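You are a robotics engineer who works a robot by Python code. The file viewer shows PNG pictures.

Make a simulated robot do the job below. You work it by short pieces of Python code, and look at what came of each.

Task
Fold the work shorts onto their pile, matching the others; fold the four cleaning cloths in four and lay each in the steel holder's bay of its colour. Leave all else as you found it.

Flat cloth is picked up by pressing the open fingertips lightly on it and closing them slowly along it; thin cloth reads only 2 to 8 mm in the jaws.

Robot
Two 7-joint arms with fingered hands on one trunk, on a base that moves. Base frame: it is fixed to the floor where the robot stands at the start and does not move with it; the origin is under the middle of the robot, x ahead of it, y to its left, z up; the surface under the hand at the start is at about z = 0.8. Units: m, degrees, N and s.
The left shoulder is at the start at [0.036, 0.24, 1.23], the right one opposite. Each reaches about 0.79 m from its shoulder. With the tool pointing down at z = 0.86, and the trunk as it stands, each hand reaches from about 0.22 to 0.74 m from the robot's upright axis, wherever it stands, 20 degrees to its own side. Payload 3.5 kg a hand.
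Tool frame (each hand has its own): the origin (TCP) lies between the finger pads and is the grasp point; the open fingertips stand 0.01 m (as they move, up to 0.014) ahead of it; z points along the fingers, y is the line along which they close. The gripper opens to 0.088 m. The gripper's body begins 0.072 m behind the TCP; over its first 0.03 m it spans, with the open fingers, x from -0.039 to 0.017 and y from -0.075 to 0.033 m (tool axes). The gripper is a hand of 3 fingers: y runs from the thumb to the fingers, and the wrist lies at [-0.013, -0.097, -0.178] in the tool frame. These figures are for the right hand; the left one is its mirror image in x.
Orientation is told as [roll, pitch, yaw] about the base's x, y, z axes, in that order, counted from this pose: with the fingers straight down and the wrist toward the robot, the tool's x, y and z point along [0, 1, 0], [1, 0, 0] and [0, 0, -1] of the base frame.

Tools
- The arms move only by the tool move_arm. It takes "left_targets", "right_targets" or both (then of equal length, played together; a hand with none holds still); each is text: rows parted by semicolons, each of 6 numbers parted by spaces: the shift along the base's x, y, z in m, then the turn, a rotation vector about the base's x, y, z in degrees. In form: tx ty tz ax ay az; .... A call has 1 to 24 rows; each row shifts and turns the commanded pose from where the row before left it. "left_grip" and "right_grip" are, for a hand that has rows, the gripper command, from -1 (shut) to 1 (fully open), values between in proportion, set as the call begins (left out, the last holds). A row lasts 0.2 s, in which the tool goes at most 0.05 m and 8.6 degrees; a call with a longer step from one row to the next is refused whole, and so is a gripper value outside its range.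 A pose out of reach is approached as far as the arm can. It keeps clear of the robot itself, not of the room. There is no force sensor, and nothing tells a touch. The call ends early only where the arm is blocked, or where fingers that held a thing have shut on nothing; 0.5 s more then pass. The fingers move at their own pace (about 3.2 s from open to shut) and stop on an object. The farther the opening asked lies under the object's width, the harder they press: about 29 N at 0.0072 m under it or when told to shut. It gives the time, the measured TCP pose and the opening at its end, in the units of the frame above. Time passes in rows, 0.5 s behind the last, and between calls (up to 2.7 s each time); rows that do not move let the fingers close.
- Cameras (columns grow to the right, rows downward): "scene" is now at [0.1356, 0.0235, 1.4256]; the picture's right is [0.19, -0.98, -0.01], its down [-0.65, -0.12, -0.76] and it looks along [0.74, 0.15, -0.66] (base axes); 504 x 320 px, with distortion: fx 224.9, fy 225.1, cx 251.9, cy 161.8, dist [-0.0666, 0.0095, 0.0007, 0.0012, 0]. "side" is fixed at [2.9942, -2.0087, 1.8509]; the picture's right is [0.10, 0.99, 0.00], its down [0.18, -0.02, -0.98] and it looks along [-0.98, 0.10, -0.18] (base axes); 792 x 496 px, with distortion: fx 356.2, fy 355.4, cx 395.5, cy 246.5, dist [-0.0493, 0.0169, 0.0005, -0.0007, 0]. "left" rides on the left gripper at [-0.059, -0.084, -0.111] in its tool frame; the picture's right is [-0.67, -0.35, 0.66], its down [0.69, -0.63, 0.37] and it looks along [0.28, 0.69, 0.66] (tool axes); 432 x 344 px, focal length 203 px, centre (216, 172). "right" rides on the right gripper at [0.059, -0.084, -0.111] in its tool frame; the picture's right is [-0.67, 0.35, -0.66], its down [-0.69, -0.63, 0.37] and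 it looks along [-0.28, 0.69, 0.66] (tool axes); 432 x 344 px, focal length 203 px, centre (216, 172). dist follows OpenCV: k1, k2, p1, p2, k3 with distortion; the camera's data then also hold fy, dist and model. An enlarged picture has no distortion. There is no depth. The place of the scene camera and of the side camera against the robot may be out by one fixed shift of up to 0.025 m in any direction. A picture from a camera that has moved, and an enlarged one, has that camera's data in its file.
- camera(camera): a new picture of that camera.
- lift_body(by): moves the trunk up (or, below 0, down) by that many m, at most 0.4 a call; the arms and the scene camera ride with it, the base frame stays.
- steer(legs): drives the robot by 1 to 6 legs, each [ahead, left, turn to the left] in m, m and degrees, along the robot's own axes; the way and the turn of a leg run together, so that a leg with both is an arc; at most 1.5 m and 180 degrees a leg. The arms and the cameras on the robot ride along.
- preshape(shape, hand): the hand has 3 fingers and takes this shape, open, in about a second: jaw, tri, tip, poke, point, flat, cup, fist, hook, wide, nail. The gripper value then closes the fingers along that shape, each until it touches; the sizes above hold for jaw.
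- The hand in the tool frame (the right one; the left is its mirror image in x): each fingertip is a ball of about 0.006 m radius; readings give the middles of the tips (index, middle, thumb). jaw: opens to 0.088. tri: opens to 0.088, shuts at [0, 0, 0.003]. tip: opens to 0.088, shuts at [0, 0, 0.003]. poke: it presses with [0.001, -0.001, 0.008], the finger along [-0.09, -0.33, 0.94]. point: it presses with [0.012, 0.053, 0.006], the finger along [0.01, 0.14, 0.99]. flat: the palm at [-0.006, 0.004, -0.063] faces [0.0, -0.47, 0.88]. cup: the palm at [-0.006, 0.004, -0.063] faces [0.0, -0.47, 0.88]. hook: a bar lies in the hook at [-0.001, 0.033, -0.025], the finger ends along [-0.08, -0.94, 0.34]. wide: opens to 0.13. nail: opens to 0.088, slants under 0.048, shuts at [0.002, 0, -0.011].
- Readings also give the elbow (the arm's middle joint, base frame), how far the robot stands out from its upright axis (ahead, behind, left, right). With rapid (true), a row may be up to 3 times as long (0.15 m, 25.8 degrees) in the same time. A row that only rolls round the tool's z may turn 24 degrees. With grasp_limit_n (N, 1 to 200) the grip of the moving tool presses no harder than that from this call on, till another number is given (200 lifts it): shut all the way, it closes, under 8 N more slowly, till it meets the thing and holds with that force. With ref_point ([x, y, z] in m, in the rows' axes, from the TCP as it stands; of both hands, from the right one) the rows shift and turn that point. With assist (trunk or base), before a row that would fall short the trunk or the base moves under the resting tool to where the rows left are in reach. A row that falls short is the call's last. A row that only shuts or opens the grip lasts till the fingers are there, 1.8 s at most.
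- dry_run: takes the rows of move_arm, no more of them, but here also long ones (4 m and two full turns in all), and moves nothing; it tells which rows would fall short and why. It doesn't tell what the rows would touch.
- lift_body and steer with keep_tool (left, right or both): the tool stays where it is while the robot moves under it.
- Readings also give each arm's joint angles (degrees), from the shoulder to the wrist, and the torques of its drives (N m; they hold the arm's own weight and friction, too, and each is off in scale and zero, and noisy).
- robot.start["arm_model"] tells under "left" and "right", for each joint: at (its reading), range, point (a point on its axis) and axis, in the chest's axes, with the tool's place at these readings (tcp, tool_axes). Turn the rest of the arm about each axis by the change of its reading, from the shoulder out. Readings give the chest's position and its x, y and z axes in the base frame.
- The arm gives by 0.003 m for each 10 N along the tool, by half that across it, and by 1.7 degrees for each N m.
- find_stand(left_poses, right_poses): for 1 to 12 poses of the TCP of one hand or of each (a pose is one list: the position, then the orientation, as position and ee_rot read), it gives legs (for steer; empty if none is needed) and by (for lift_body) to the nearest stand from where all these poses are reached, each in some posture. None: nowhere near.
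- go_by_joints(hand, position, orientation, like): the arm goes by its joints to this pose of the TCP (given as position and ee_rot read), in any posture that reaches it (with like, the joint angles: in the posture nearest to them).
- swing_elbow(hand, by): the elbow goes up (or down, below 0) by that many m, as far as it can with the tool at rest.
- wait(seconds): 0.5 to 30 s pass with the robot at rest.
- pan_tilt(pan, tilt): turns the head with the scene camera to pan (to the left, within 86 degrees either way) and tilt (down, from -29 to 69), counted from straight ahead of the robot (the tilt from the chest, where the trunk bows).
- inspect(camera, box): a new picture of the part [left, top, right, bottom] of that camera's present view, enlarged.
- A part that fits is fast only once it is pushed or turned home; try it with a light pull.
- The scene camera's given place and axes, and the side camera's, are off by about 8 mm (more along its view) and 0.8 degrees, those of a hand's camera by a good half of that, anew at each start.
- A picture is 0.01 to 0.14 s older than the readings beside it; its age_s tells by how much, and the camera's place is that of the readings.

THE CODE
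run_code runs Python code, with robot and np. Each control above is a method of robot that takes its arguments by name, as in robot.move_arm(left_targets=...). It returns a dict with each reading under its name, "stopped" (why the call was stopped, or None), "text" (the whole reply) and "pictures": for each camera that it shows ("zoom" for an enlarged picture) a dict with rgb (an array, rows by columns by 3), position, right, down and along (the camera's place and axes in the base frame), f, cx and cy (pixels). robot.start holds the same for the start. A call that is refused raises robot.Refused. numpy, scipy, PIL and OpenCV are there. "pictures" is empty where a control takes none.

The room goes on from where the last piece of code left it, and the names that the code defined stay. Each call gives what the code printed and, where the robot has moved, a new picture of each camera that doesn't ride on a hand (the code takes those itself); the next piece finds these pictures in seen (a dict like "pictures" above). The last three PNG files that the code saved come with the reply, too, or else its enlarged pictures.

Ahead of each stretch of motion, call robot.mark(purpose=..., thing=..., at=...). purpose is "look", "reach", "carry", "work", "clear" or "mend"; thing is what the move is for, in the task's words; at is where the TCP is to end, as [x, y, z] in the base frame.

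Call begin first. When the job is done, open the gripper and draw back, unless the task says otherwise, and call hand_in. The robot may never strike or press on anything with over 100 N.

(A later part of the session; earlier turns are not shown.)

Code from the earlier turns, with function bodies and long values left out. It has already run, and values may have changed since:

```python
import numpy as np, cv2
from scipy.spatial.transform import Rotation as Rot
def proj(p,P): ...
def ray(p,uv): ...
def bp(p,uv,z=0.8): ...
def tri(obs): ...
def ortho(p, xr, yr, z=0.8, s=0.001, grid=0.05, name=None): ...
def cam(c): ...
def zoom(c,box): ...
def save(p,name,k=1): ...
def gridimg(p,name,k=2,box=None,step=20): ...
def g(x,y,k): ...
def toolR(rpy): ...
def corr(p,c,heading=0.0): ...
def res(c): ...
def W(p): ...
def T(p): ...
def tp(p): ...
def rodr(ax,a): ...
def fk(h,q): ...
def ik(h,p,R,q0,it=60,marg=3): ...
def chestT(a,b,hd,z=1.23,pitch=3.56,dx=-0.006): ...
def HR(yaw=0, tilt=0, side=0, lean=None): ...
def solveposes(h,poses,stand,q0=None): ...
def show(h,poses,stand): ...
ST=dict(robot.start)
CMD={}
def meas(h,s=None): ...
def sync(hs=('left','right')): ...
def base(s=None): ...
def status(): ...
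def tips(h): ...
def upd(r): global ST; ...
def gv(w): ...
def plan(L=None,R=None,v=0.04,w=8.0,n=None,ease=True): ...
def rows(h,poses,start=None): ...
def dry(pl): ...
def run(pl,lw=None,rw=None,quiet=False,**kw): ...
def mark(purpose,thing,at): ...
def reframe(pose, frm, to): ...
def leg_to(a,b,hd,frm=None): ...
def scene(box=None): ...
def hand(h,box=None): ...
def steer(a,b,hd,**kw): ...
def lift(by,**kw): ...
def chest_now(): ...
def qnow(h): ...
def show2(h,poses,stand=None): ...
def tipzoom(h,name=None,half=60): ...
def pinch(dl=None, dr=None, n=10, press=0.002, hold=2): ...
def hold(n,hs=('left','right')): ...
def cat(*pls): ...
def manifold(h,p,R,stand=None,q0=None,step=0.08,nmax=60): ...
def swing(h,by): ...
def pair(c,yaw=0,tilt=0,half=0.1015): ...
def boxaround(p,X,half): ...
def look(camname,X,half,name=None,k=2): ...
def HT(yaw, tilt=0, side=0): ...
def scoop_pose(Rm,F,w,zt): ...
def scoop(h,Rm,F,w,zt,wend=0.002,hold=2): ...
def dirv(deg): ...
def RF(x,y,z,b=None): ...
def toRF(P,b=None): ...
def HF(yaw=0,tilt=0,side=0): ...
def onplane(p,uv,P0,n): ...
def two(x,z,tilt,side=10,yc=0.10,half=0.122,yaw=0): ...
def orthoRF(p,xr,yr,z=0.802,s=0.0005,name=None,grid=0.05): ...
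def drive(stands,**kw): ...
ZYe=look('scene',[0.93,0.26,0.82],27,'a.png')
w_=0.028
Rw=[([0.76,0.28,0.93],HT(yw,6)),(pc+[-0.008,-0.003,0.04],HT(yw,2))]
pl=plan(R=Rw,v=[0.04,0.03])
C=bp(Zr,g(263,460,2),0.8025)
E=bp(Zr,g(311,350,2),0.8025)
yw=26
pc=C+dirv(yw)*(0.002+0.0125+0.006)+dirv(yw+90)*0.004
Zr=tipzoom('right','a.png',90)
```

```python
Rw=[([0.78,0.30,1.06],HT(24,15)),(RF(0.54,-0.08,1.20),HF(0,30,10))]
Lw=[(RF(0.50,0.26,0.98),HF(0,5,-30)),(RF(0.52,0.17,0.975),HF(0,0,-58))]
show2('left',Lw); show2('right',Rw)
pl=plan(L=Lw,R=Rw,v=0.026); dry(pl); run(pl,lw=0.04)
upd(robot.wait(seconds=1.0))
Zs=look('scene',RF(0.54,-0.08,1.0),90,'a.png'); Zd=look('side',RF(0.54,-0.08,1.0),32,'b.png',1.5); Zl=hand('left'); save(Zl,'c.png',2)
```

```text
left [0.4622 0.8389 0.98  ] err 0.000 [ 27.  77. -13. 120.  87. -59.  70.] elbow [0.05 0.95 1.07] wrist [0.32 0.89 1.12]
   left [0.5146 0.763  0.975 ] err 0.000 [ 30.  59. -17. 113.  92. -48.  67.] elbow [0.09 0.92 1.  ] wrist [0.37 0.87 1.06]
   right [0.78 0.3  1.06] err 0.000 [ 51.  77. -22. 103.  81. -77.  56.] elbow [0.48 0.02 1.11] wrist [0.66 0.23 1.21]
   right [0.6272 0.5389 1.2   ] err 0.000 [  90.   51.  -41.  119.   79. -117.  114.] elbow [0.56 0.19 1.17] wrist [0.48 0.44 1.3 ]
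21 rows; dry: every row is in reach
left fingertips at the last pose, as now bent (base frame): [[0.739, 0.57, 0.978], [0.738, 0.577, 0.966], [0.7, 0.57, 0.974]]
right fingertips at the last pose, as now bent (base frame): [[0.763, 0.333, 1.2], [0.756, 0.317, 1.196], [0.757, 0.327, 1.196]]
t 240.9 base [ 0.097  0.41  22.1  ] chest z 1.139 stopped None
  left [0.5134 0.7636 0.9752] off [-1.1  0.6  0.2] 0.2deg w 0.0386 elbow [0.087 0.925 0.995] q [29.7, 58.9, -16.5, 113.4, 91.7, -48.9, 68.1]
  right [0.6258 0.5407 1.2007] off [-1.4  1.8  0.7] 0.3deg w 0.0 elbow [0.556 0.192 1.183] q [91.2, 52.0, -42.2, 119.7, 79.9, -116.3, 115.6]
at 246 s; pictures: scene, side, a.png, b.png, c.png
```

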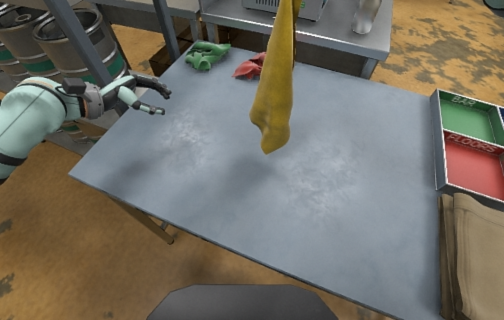

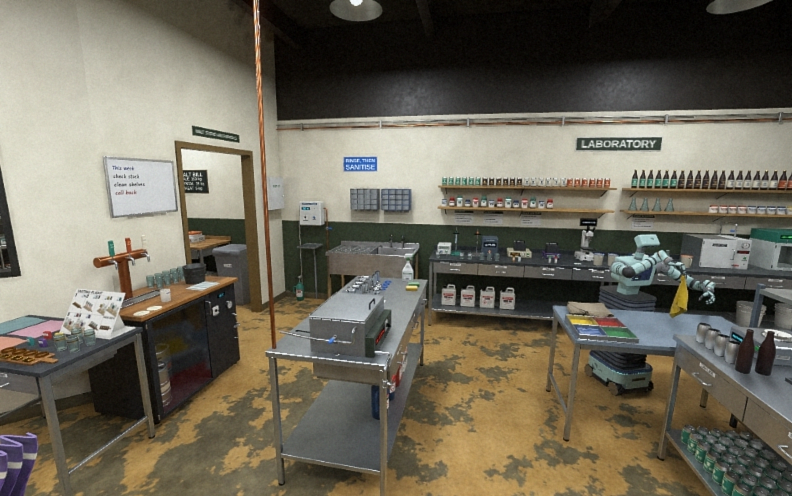

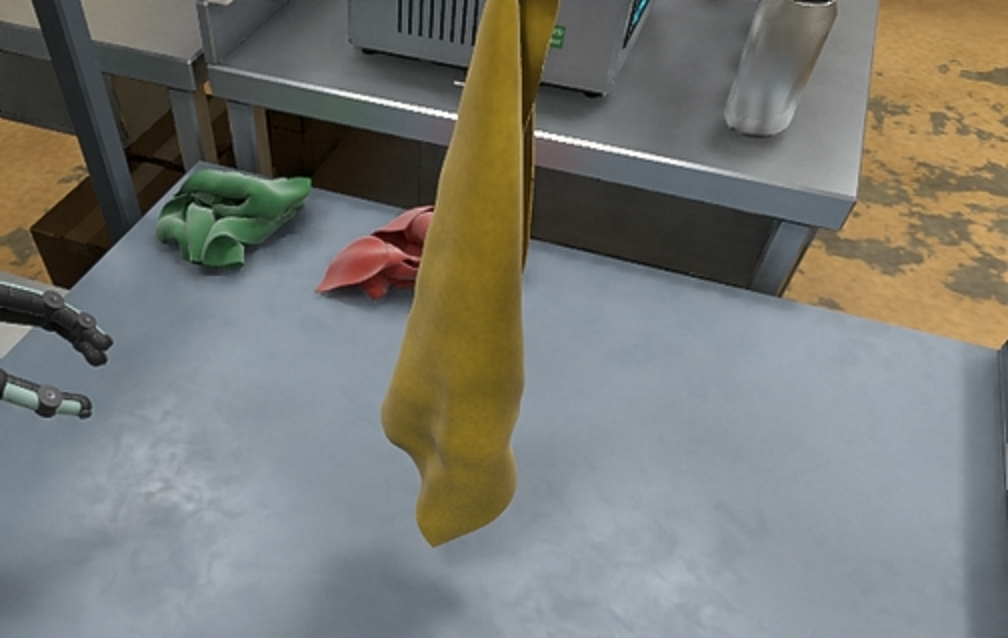

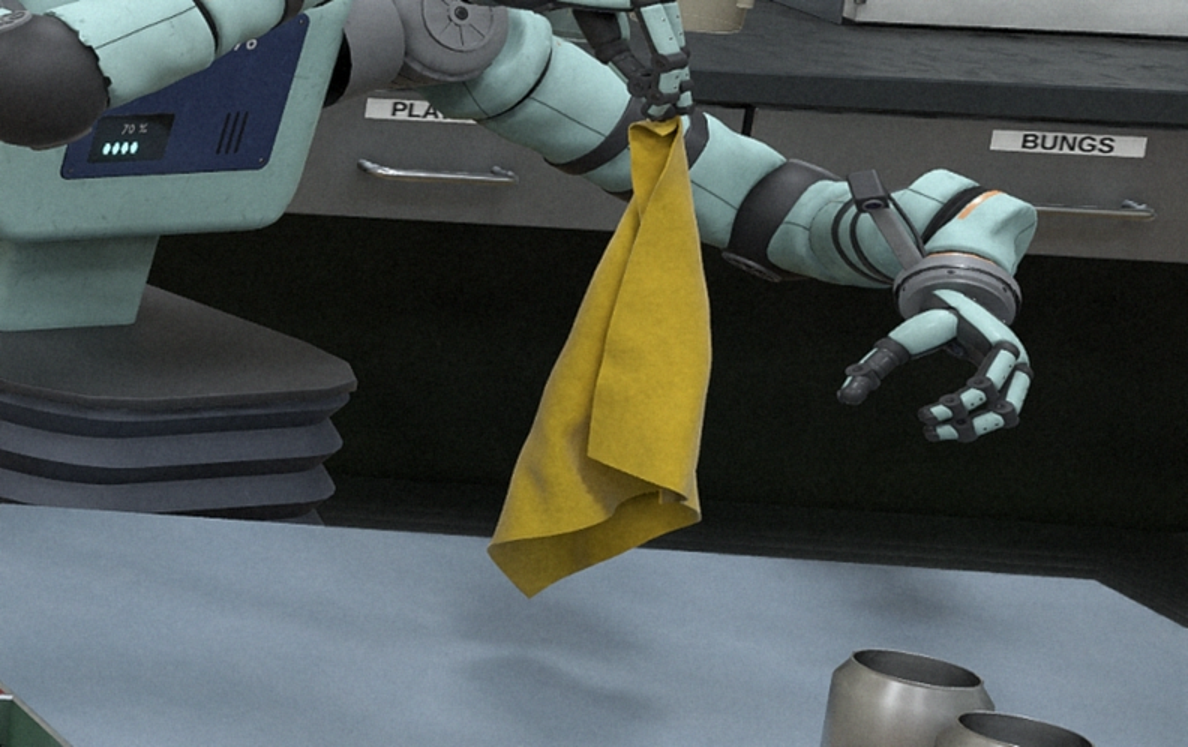

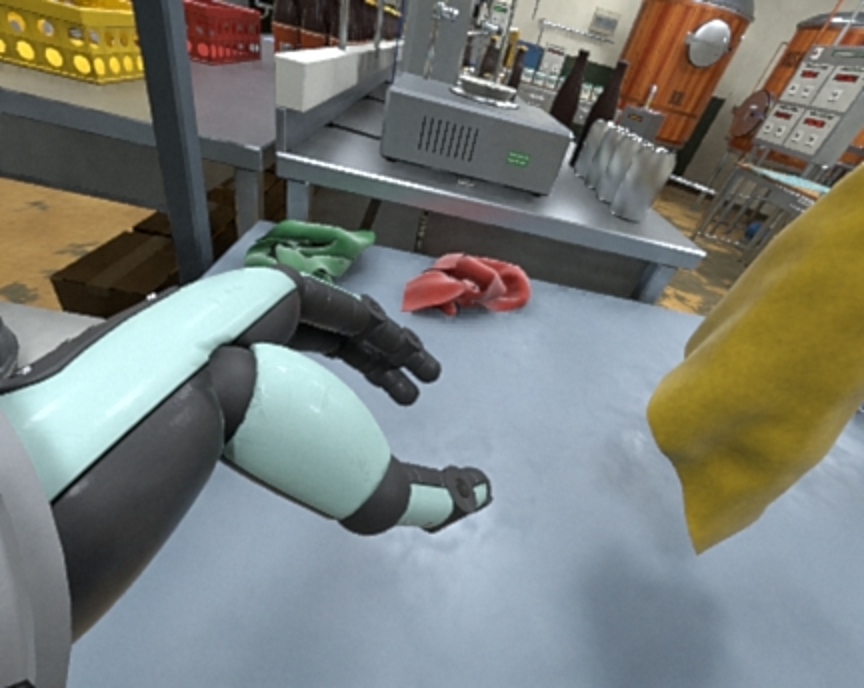

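```python
Zr=hand('right',[60,100,330,344]); save(Zr,'a.png',2)
Zd2=look('side',CMD['right'][0]-[0,0,0.04],10,'b.png',1.2)
p=RF(0.56,0.02,1.19)
for nm,seq in (('neg',[HF(-20,20),HF(-40,10),HF(-60,0),HF(-75,-10),HF(-90,-20),HF(-110,-30),HF(-130,-35)]),('pos',[HF(40,15),HF(80,0),HF(120,-15),HF(160,-30),HF(200,-35),HF(228,-37)])):
    print(nm); show2('right',[(p,r) for r in seq])
```

```text
neg
   right [0.6081 0.6391 1.19  ] err 0.000 [ 114.   26.  -62.   84.  103. -144.  144.] elbow [0.52 0.35 1.25] wrist [0.46 0.62 1.32]
   right [0.6081 0.6391 1.19  ] err 0.000 [ 124.   20.  -72.   63.  127. -151.  160.] elbow [0.48 0.39 1.28] wrist [0.48 0.67 1.35]
   right [0.6081 0.6391 1.19  ] err 0.000 [ 130.   11.  -84.   38.  148. -154.  169.] elbow [0.44 0.42 1.29] wrist [0.52 0.69 1.37]
   right [0.6081 0.6391 1.19  ] err 0.019 [ 131.   -3.  -89.    5.  161. -161.  169.] elbow [0.39 0.47 1.26] wrist [0.55 0.69 1.37]
   right [0.6081 0.6391 1.19  ] err 0.059 [ 130.    3.  -81.    5.  161. -161.  169.] elbow [0.42 0.45 1.28] wrist [0.59 0.65 1.39]
   right [0.6081 0.6391 1.19  ] err 0.128 [ 128.    8.  -75.    5.  161. -161.  169.] elbow [0.44 0.44 1.28] wrist [0.63 0.61 1.4 ]
   right [0.6081 0.6391 1.19  ] err 0.195 [ 127.   11.  -74.    5.  161. -161.  169.] elbow [0.45 0.42 1.28] wrist [0.65 0.59 1.4 ]
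pos
   right [0.6081 0.6391 1.19  ] err 0.000 [ 95.  37. -39.  92.  94. -94.  58.] elbow [0.56 0.27 1.18] wrist [0.55 0.51 1.34]
   right [0.6081 0.6391 1.19  ] err 0.000 [ 104.   27.  -37.   57.  129. -112.   11.] elbow [0.54 0.33 1.21] wrist [0.64 0.55 1.37]
   right [0.6081 0.6391 1.19  ] err 0.010 [ 122.    4.   19.   11.   97. -158.  -17.] elbow [0.45 0.42 1.28] wrist [0.64 0.61 1.38]
   right [0.6081 0.6391 1.19  ] err 0.005 [ 126.    6.  -51.   13.  157. -161.  -50.] elbow [0.44 0.44 1.28] wrist [0.6  0.65 1.39]
   right [0.6081 0.6391 1.19  ] err 0.003 [ 119.   17.  -53.   41.  161. -161.  -76.] elbow [0.49 0.39 1.26] wrist [0.58 0.63 1.39]
   right [0.6081 0.6391 1.19  ] err 0.000 [ 116.   21.  -52.   47.  161. -161. -102.] elbow [0.5  0.37 1.26] wrist [0.59 0.62 1.39]
at 247 s; pictures: a.png, b.png
```

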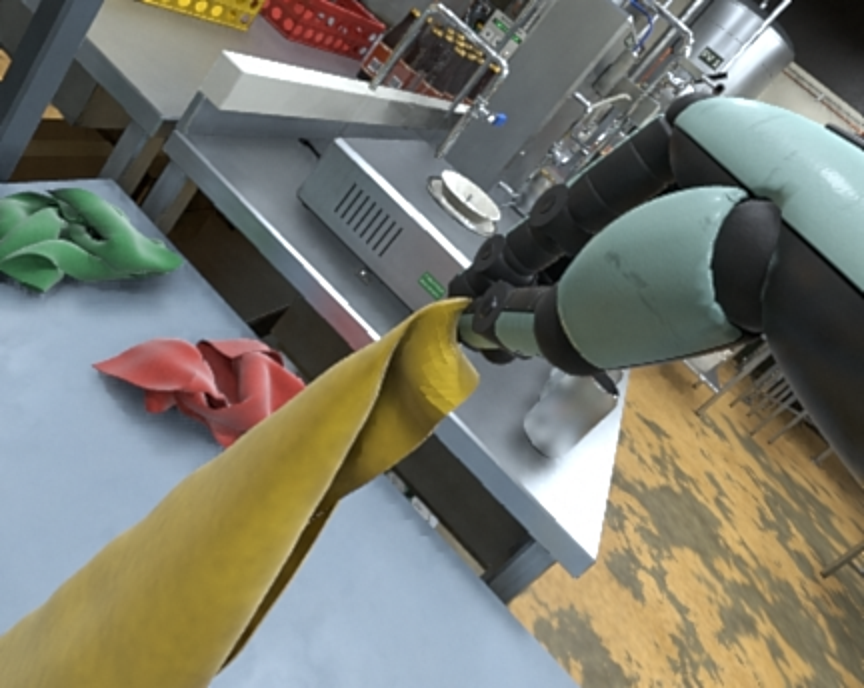

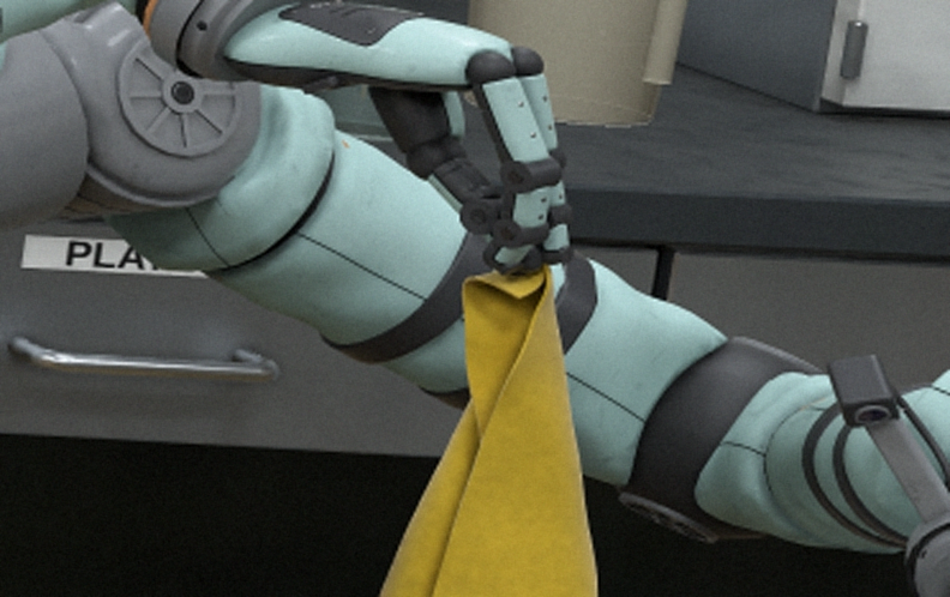

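```python
mark('work','yellow cleaning cloth',RF(0.57,0.02,1.195))
Rw=[(RF(0.56,-0.02,1.195),HF(-30,16,5)),(RF(0.57,0.02,1.195),HF(-60,4,0))]
Lw=[(RF(0.44,0.14,0.98),HF(30,0,-62)),(RF(0.42,0.06,0.98),HF(55,0,-66))]
show2('right',Rw); show2('left',Lw+[(RF(0.53,0.0,0.95),HF(70,0,-66))])
pl=plan(L=Lw,R=Rw,v=0.025,w=6); dry(pl)
```

```text
right [0.6231 0.602  1.195 ] err 0.000 [ 116.   33.  -65.   87.  113. -147.  156.] elbow [0.52 0.32 1.27] wrist [0.48 0.59 1.34]
   right [0.6173 0.6428 1.195 ] err 0.000 [ 130.    7.  -83.   30.  142. -155.  164.] elbow [0.43 0.44 1.28] wrist [0.52 0.7  1.37]
   left [0.4517 0.7051 0.98  ] err 0.020 [ 10.   8.  -0. 141.  47. -87.  93.] elbow [0.08 0.71 0.84] wrist [0.28 0.74 1.04]
   left [0.4633 0.6235 0.98  ] err 0.000 [ -7. -20. -38. 140. -27. -75. 105.] elbow [0.06 0.52 0.86] wrist [0.28 0.57 1.04]
   left [0.5878 0.6093 0.95  ] err 0.000 [ 23. -20. -31. 104. -38. -89. 145.] elbow [0.18 0.57 0.87] wrist [0.42 0.51 1.01]
13 rows; dry: left hand would fall short: row 6, 7, 8, 9, 10, 11, 12 (row 6: joint 4 at its end (1 is at the shoulder); short by 0.003 m and 1.0 degrees; another posture of the arm reaches the last pose; with assist the robot looks for a place from which the rows are in reach)
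left fingertips at the last pose, as now bent (base frame): [[0.646, 0.476, 0.983], [0.641, 0.479, 0.971], [0.617, 0.433, 0.979]]
right fingertips at the last pose, as now bent (base frame): [[0.787, 0.429, 1.193], [0.771, 0.427, 1.195], [0.778, 0.43, 1.193]]
at 247 s; pictures: scene, side
```

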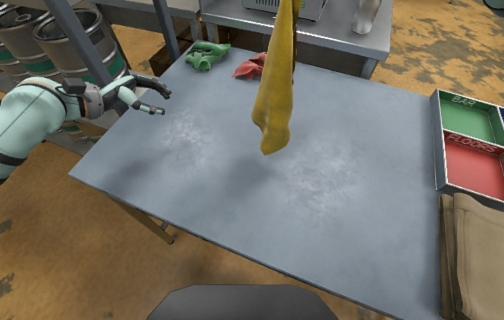

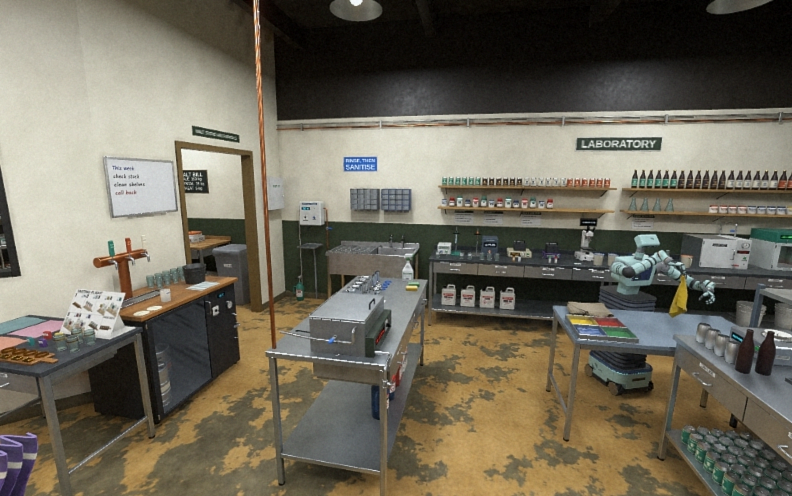

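```python
def spin(psi,lean=28): return Rot.from_euler('z',base()[2],degrees=True).as_matrix()@Rot.from_euler('y',-lean,degrees=True).as_matrix()@HT(psi,-37)
p=RF(0.52,-0.03,1.19)
Rw=[(RF(0.53,-0.06,1.195),spin(50,45)),(p,spin(120,30)),(p,spin(195,28))]
show2('right',Rw)
pl=plan(R=Rw,v=0.025,w=8.3); dry(pl)
```

```text
right [0.6104 0.5537 1.195 ] err 0.000 [ 107.   42.  -53.   98.  109. -128.   67.] elbow [0.55 0.26 1.24] wrist [0.49 0.52 1.36]
   right [0.5898 0.5777 1.19  ] err 0.000 [ 108.   32.  -50.   89.  127. -142.    9.] elbow [0.54 0.32 1.23] wrist [0.48 0.57 1.36]
   right [0.5898 0.5777 1.19  ] err 0.000 [ 101.   33.  -42.   98.  142. -161.  -48.] elbow [0.55 0.3  1.2 ] wrist [0.48 0.54 1.35]
26 rows; dry: every row is in reach
right fingertips at the last pose, as now bent (base frame): [[0.739, 0.369, 1.189], [0.735, 0.384, 1.194], [0.739, 0.377, 1.193]]
at 247 s; pictures: scene, side
```

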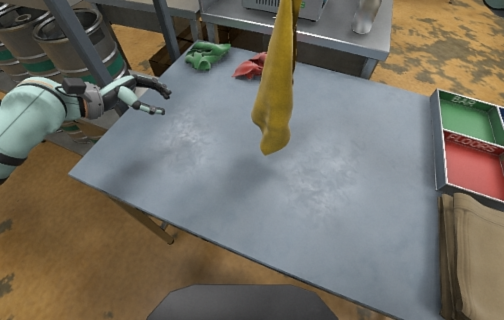

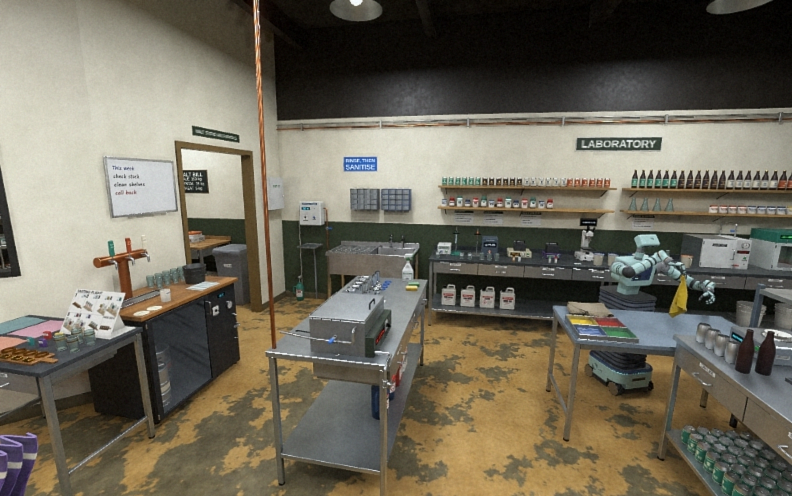

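```python
import inspect as _i
status()
print(type(pl), {k:(len(v) if hasattr(v,'__len__') else v) for k,v in pl.items()} if isinstance(pl,dict) else len(pl))
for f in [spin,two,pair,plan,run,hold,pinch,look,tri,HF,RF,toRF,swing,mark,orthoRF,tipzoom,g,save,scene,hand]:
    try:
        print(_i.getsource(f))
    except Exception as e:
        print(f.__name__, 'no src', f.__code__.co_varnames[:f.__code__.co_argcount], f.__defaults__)
```

```text
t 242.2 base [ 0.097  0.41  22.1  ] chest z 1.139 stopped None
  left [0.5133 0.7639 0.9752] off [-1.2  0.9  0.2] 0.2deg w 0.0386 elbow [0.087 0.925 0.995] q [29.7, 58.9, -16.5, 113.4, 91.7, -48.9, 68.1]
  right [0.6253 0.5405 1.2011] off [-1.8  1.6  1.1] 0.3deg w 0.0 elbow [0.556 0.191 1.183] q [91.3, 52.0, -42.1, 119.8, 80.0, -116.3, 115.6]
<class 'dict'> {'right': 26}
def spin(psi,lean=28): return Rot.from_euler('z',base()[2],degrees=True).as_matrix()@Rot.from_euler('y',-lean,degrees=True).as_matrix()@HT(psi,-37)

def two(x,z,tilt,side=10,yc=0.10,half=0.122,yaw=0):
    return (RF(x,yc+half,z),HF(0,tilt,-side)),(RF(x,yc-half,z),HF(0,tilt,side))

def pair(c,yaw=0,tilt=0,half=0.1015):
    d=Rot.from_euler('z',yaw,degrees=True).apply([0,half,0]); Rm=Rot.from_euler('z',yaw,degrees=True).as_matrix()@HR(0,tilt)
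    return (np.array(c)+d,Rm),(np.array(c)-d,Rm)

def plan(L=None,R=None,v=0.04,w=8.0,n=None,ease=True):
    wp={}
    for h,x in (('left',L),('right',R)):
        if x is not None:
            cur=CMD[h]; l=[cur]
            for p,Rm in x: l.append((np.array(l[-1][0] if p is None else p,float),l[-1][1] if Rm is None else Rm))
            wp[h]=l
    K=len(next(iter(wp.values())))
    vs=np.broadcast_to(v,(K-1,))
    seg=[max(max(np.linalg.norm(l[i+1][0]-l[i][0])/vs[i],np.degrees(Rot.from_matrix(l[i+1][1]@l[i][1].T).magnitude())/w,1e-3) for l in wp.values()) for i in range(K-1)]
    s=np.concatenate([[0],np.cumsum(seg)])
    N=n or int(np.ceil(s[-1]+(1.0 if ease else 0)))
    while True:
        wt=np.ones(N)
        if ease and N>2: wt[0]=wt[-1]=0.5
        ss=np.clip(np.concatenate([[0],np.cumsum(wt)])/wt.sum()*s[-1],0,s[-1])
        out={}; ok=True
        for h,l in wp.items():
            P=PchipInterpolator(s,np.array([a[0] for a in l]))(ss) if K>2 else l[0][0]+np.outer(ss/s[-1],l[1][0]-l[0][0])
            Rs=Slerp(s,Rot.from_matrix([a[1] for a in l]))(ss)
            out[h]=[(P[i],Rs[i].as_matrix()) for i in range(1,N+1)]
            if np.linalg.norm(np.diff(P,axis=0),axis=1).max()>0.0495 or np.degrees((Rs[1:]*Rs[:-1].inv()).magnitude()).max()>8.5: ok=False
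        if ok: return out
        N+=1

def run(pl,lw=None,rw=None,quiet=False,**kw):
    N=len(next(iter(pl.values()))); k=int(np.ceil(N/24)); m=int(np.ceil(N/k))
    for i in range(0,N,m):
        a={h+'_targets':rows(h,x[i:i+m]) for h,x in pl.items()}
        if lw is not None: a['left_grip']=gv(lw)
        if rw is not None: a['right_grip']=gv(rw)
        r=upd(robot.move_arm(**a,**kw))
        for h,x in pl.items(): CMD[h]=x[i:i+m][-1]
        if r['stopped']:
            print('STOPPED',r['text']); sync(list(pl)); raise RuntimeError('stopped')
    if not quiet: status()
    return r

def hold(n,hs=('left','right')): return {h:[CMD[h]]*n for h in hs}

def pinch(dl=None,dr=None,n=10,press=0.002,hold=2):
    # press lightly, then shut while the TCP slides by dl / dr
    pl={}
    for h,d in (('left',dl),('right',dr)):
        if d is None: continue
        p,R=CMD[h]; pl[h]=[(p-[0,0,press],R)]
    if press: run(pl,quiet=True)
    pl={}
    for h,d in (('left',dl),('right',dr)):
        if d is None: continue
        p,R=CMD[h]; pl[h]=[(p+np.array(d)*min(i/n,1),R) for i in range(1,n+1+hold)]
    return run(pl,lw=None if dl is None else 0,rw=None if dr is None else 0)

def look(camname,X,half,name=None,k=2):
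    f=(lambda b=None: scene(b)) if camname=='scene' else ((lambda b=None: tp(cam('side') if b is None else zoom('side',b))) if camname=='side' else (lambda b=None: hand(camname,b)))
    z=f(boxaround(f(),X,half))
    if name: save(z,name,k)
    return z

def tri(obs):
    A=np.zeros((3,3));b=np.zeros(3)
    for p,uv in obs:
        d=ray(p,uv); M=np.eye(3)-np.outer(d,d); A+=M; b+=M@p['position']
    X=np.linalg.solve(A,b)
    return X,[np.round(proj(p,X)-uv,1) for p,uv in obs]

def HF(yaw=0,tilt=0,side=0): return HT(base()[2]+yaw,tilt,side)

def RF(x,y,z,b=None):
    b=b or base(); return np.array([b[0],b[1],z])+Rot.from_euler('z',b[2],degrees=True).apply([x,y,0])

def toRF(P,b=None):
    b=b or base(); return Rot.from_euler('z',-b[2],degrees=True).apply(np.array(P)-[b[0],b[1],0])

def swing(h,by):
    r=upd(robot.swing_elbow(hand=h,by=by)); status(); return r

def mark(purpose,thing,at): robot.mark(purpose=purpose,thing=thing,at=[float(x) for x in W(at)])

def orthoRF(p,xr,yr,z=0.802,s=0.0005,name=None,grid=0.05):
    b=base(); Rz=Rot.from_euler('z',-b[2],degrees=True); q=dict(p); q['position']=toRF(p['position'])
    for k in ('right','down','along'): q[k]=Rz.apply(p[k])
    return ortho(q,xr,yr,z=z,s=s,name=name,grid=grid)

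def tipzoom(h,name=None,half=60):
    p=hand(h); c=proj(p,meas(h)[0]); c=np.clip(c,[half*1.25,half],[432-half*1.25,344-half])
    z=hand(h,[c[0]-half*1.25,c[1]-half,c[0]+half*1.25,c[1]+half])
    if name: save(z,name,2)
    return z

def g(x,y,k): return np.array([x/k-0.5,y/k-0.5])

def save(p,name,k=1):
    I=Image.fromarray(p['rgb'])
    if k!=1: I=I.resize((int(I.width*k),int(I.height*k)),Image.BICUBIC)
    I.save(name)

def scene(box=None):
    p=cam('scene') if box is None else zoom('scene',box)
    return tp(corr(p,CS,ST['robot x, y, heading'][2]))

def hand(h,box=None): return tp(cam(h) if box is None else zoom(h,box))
at 247 s; pictures: none, as the robot has not moved
```

```python
s=scene(); save(s,'s.png',2)
z=look('scene',RF(0.54,-0.08,1.02),70,'z.png',2)
l=hand('left'); save(l,'l.png',2)
for p,R in pl['right'][::5]: print(toRF(p).round(3))
```

```text
[ 0.539 -0.079  1.2  ]
[ 0.532 -0.065  1.196]
[ 0.525 -0.047  1.193]
[ 0.52 -0.03  1.19]
[ 0.52 -0.03  1.19]
[ 0.52 -0.03  1.19]
at 247 s; pictures: s.png, z.png, l.png
```

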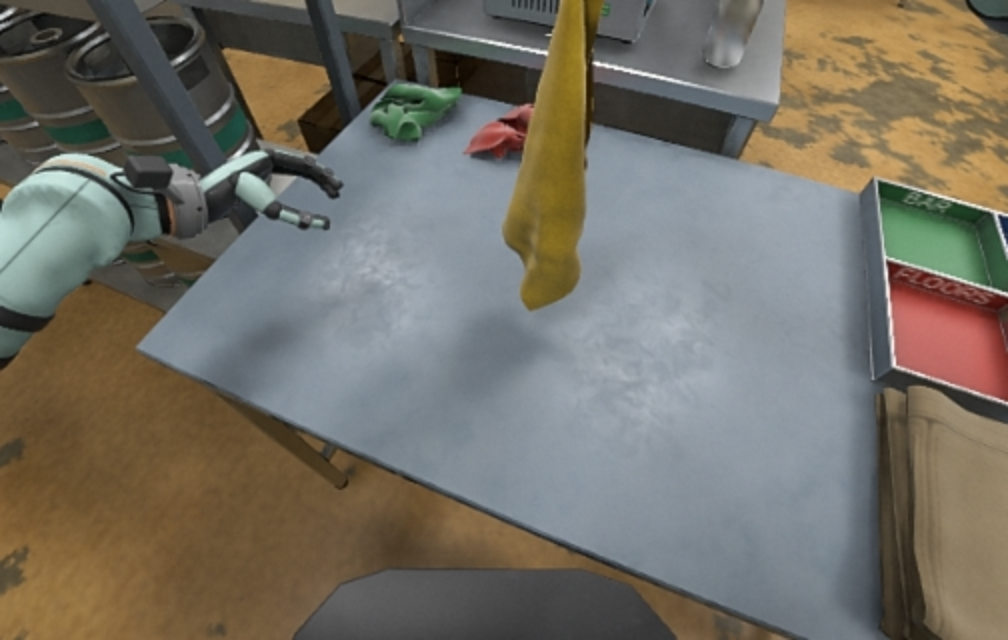

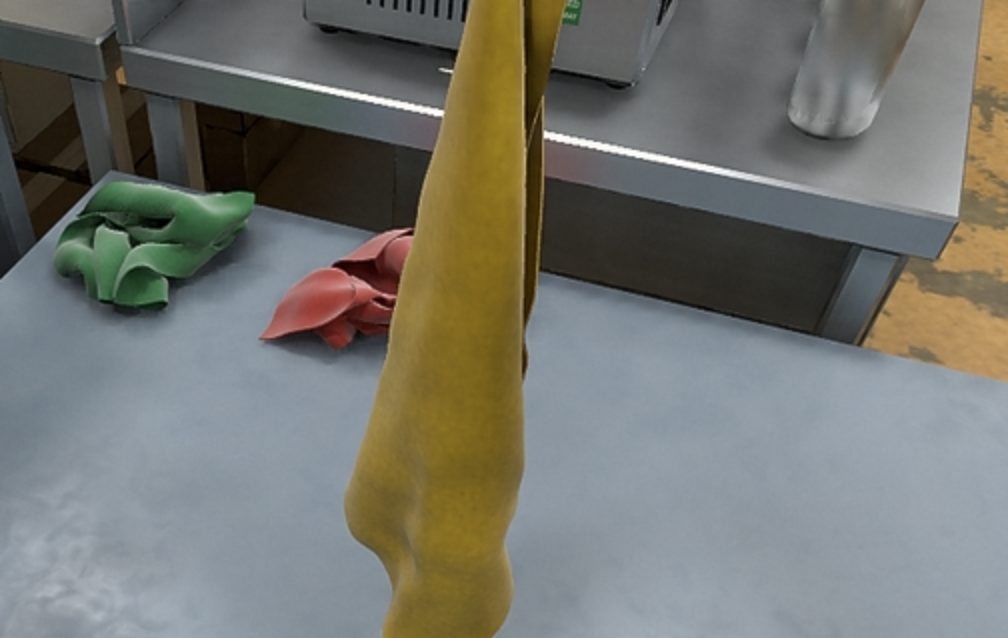

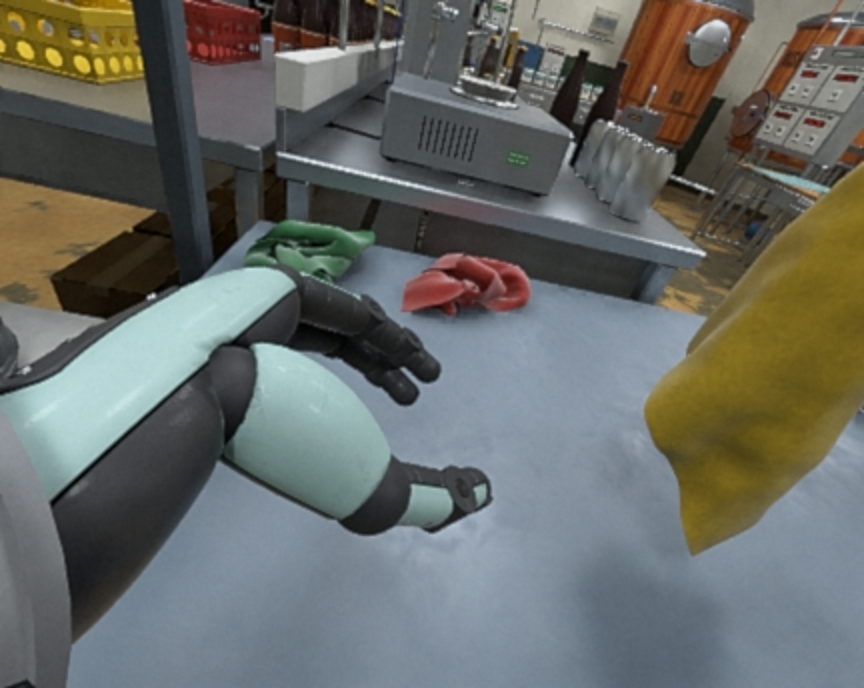

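```python
mark('work','yellow cloth',RF(0.52,-0.03,1.19))
run(pl)
z=look('scene',RF(0.52,-0.03,0.98),60,'z.png',2)
l=hand('left'); save(l,'l.png',2)
r_=hand('right'); save(r_,'r.png',2)
```

```text
t 253.6 base [ 0.097  0.41  22.1  ] chest z 1.1379 stopped None
  left [0.5131 0.7641 0.9752] off [-1.5  1.   0.2] 0.2deg w 0.0386 elbow [0.088 0.925 0.995] q [29.7, 59.1, -16.4, 113.6, 91.7, -49.0, 68.3]
  right [0.5888 0.5777 1.191 ] off [-1.  0.  1.] 0.1deg w 0.0 elbow [0.541 0.277 1.245] q [108.7, 39.7, -53.0, 99.0, 132.5, -137.6, -63.7]
at 256 s; pictures: scene, side, z.png, l.png, r.png
```

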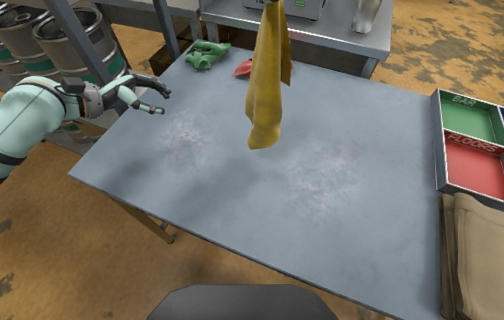

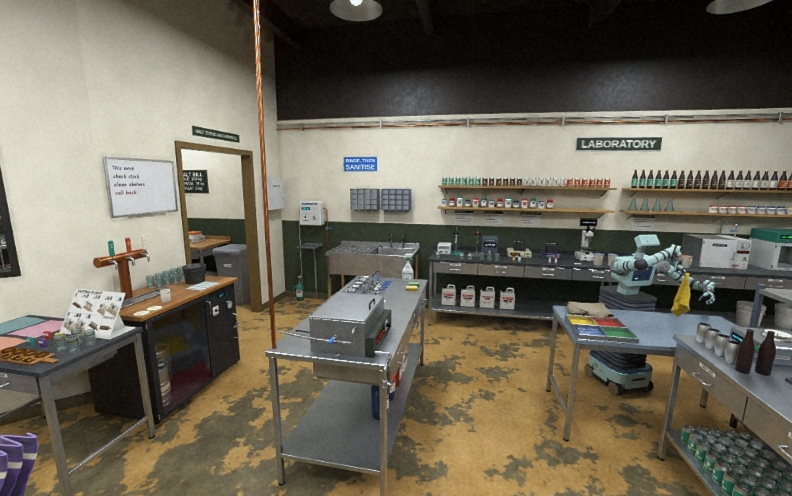

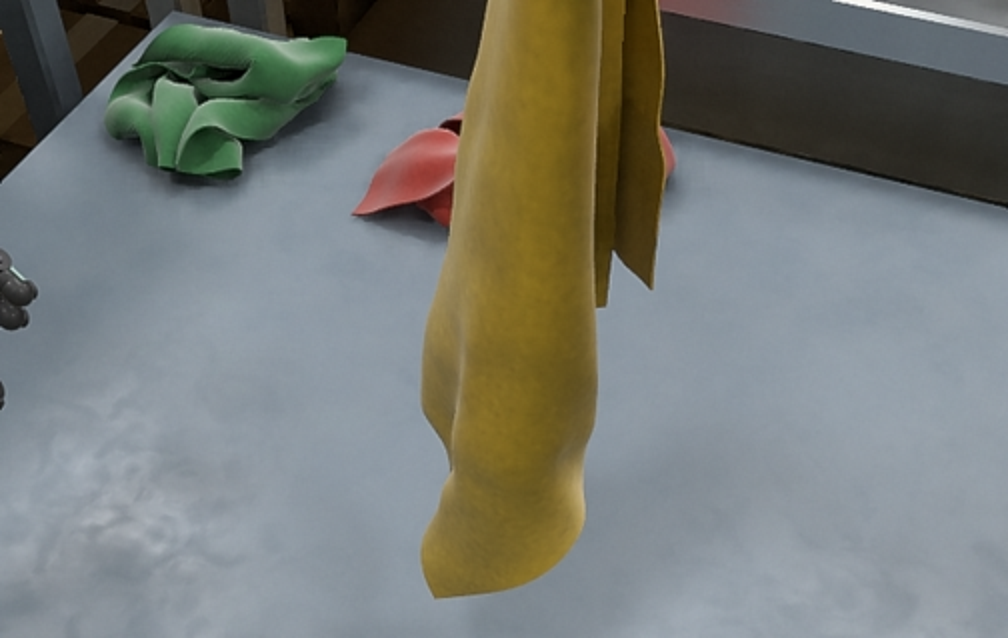

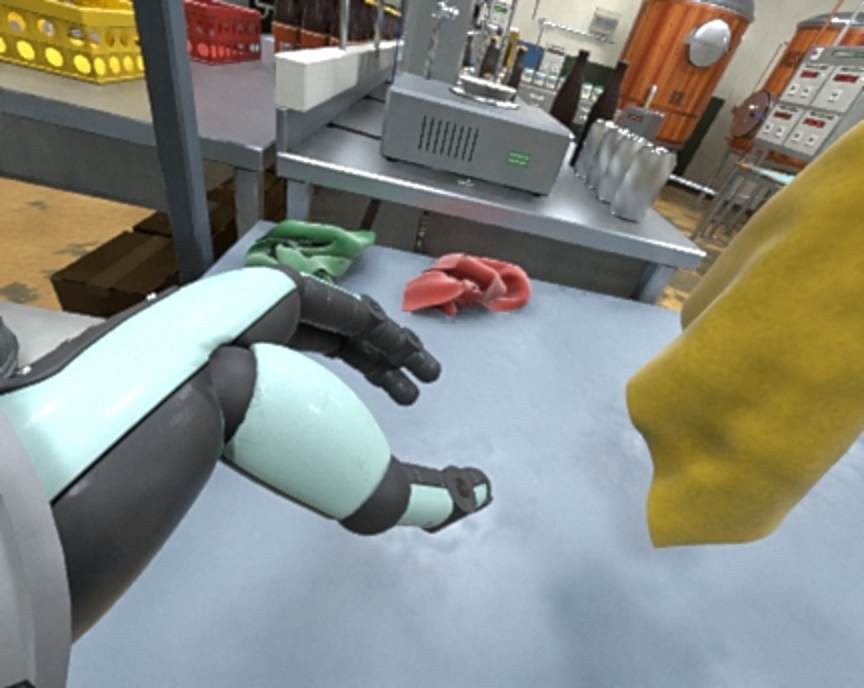

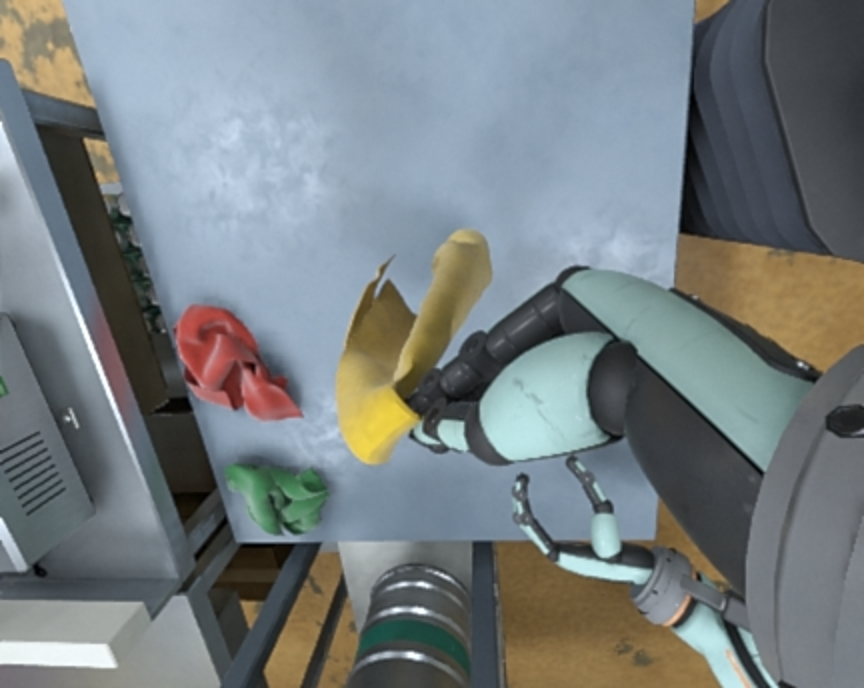

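```python
zs=z
z2=look('side',RF(0.52,-0.03,1.02),42,'z2.png',1.5)
r2=hand('right',[130,100,290,250]); save(r2,'r2.png',2)
z3=look('scene',RF(0.52,-0.03,1.15),50,'z3.png',2)
print(r2['rgb'].shape)
```

```text
(344, 432, 3)
at 257 s; pictures: z2.png, r2.png, z3.png
```

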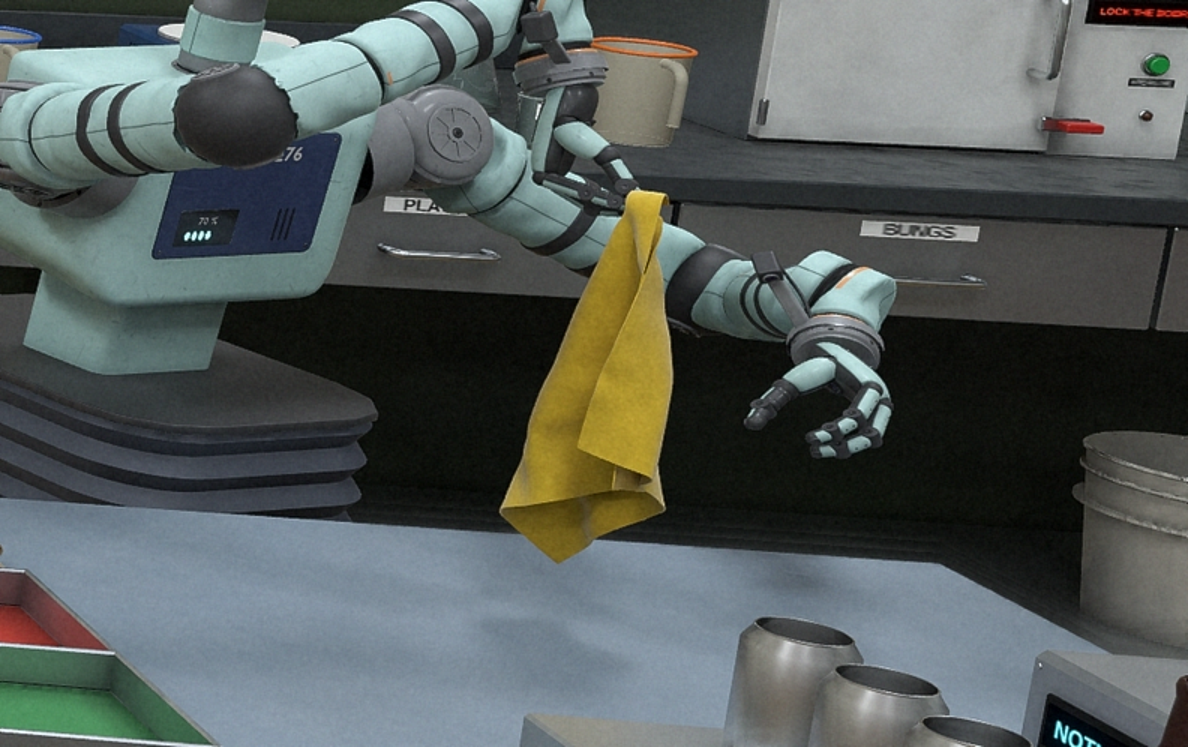

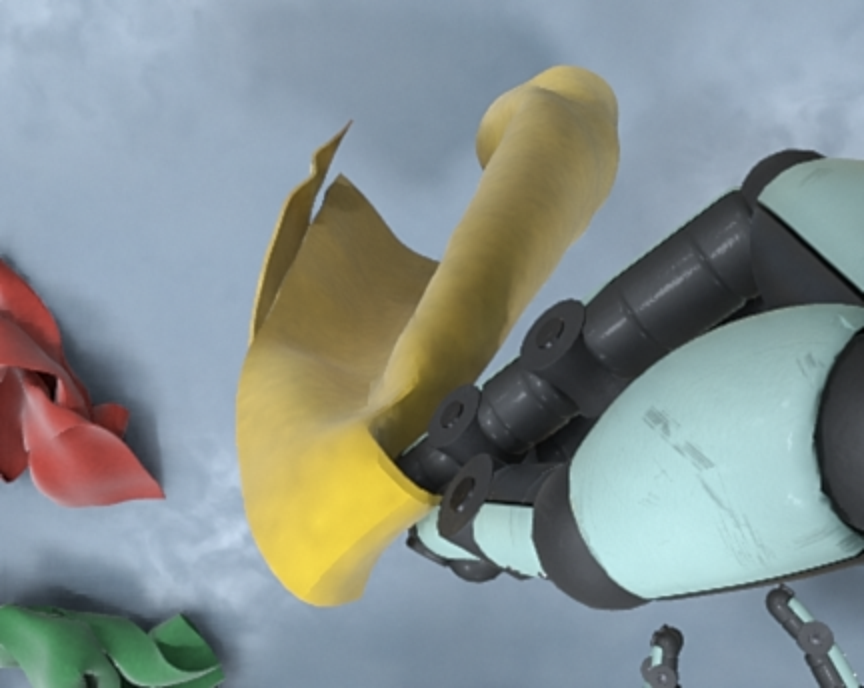

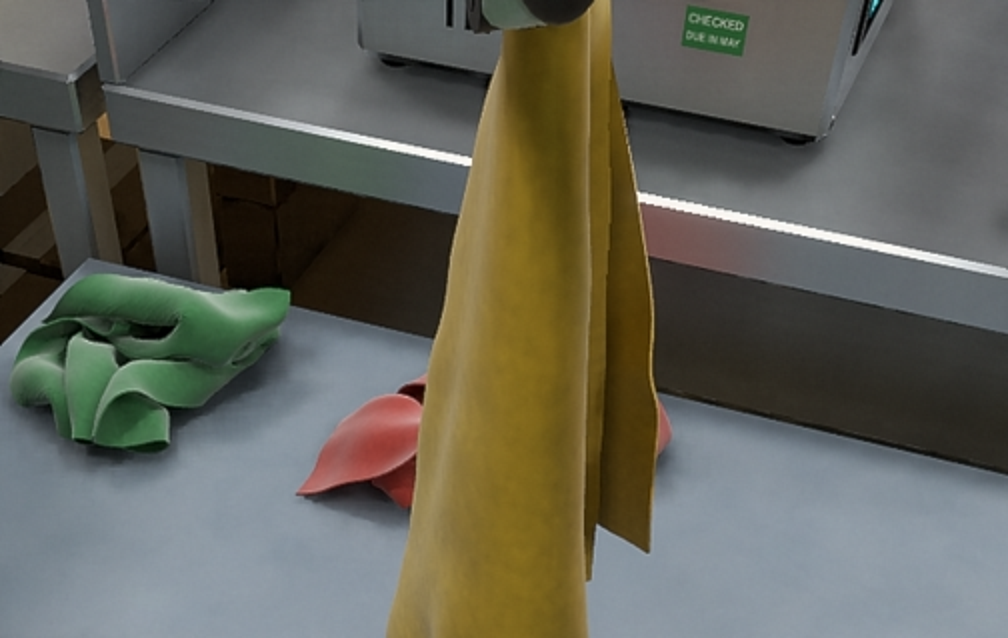

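```python
B,e=tri([(zs,g(653,289,2)),(r2,g(350,121,2))]); print('B',toRF(B).round(3),e)
B2,e=tri([(zs,g(653,289,2)),(z2,g(579,447,1.5))]); print('B2',toRF(B2).round(3),e)
D,e=tri([(zs,g(606,307,2)),(r2,g(342,175,2))]); print('D',toRF(D).round(3),e)
C,e=tri([(zs,g(435,598,2)),(l,g(654,547,2))]); print('C',toRF(C).round(3),e)
C2,e=tri([(zs,g(435,598,2)),(z2,g(559,562,1.5))]); print('C2',toRF(C2).round(3),e)
K,e=tri([(zs,g(584,515,2)),(z2,g(500,512,1.5))]); print('K',toRF(K).round(3),e)
print('tcp',toRF(meas('right')[0]).round(3))
am=robot.start['arm_model']
for h in ('left','right'):
    js=am[h]['joints'] if 'joints' in am[h] else am[h]
    print(h,[j['range'] for j in js] if isinstance(js,list) else js.keys())
for psi in (195,220,245,270,295,320):
    print(psi); show2('right',[(RF(0.52,-0.03,1.19),spin(psi,28))])
```

```text
B [ 0.555 -0.092  0.973] [array([-1.3, -0.4]), array([-0.4, -1.5])]
B2 [ 0.562 -0.091  0.972] [array([-3.4, -4.6]), array([-4.2,  1.2])]
D [ 0.575 -0.076  0.946] [array([-2.3, -0.7]), array([-0.6, -2.5])]
C [ 0.484 -0.002  0.852] [array([ 0.5, -1.3]), array([0., 1.])]
C2 [ 0.494 -0.002  0.835] [array([0.3, 0.2]), array([ 0.4, -0.1])]
K [ 0.497 -0.072  0.89 ] [array([3.5, 3.8]), array([ 4.3, -0.8])]
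tcp [ 0.519 -0.03   1.191]
left dict_keys(['at', 'range', 'point', 'axis', 'slides', 'tcp', 'tool_axes'])
right dict_keys(['at', 'range', 'point', 'axis', 'slides', 'tcp', 'tool_axes'])
195
   right [0.5898 0.5777 1.19  ] err 0.000 [ 108.   39.  -53.   98.  132. -138.  -64.] elbow [0.54 0.28 1.24] wrist [0.47 0.54 1.35]
220
   right [0.5898 0.5777 1.19  ] err 0.000 [ 104.   39.  -48.  100.  135. -145.  -85.] elbow [0.55 0.28 1.22] wrist [0.48 0.52 1.35]
245
   right [0.5898 0.5777 1.19  ] err 0.000 [ 101.   38.  -43.   99.  139. -154. -106.] elbow [0.55 0.27 1.21] wrist [0.49 0.51 1.36]
270
   right [0.5898 0.5777 1.19  ] err 0.000 [ 100.   37.  -40.   97.  142. -161. -128.] elbow [0.55 0.28 1.2 ] wrist [0.5  0.51 1.36]
295
   right [0.5898 0.5777 1.19  ] err 0.000 [ 100.   36.  -39.   94.  140. -161. -156.] elbow [0.55 0.28 1.2 ] wrist [0.52 0.51 1.37]
320
   right [0.5898 0.5777 1.19  ] err 0.037 [ 103.   37.  -43.   96.  142. -161. -169.] elbow [0.55 0.28 1.22] wrist [0.49 0.52 1.37]
at 257 s; pictures: none, as the robot has not moved
```

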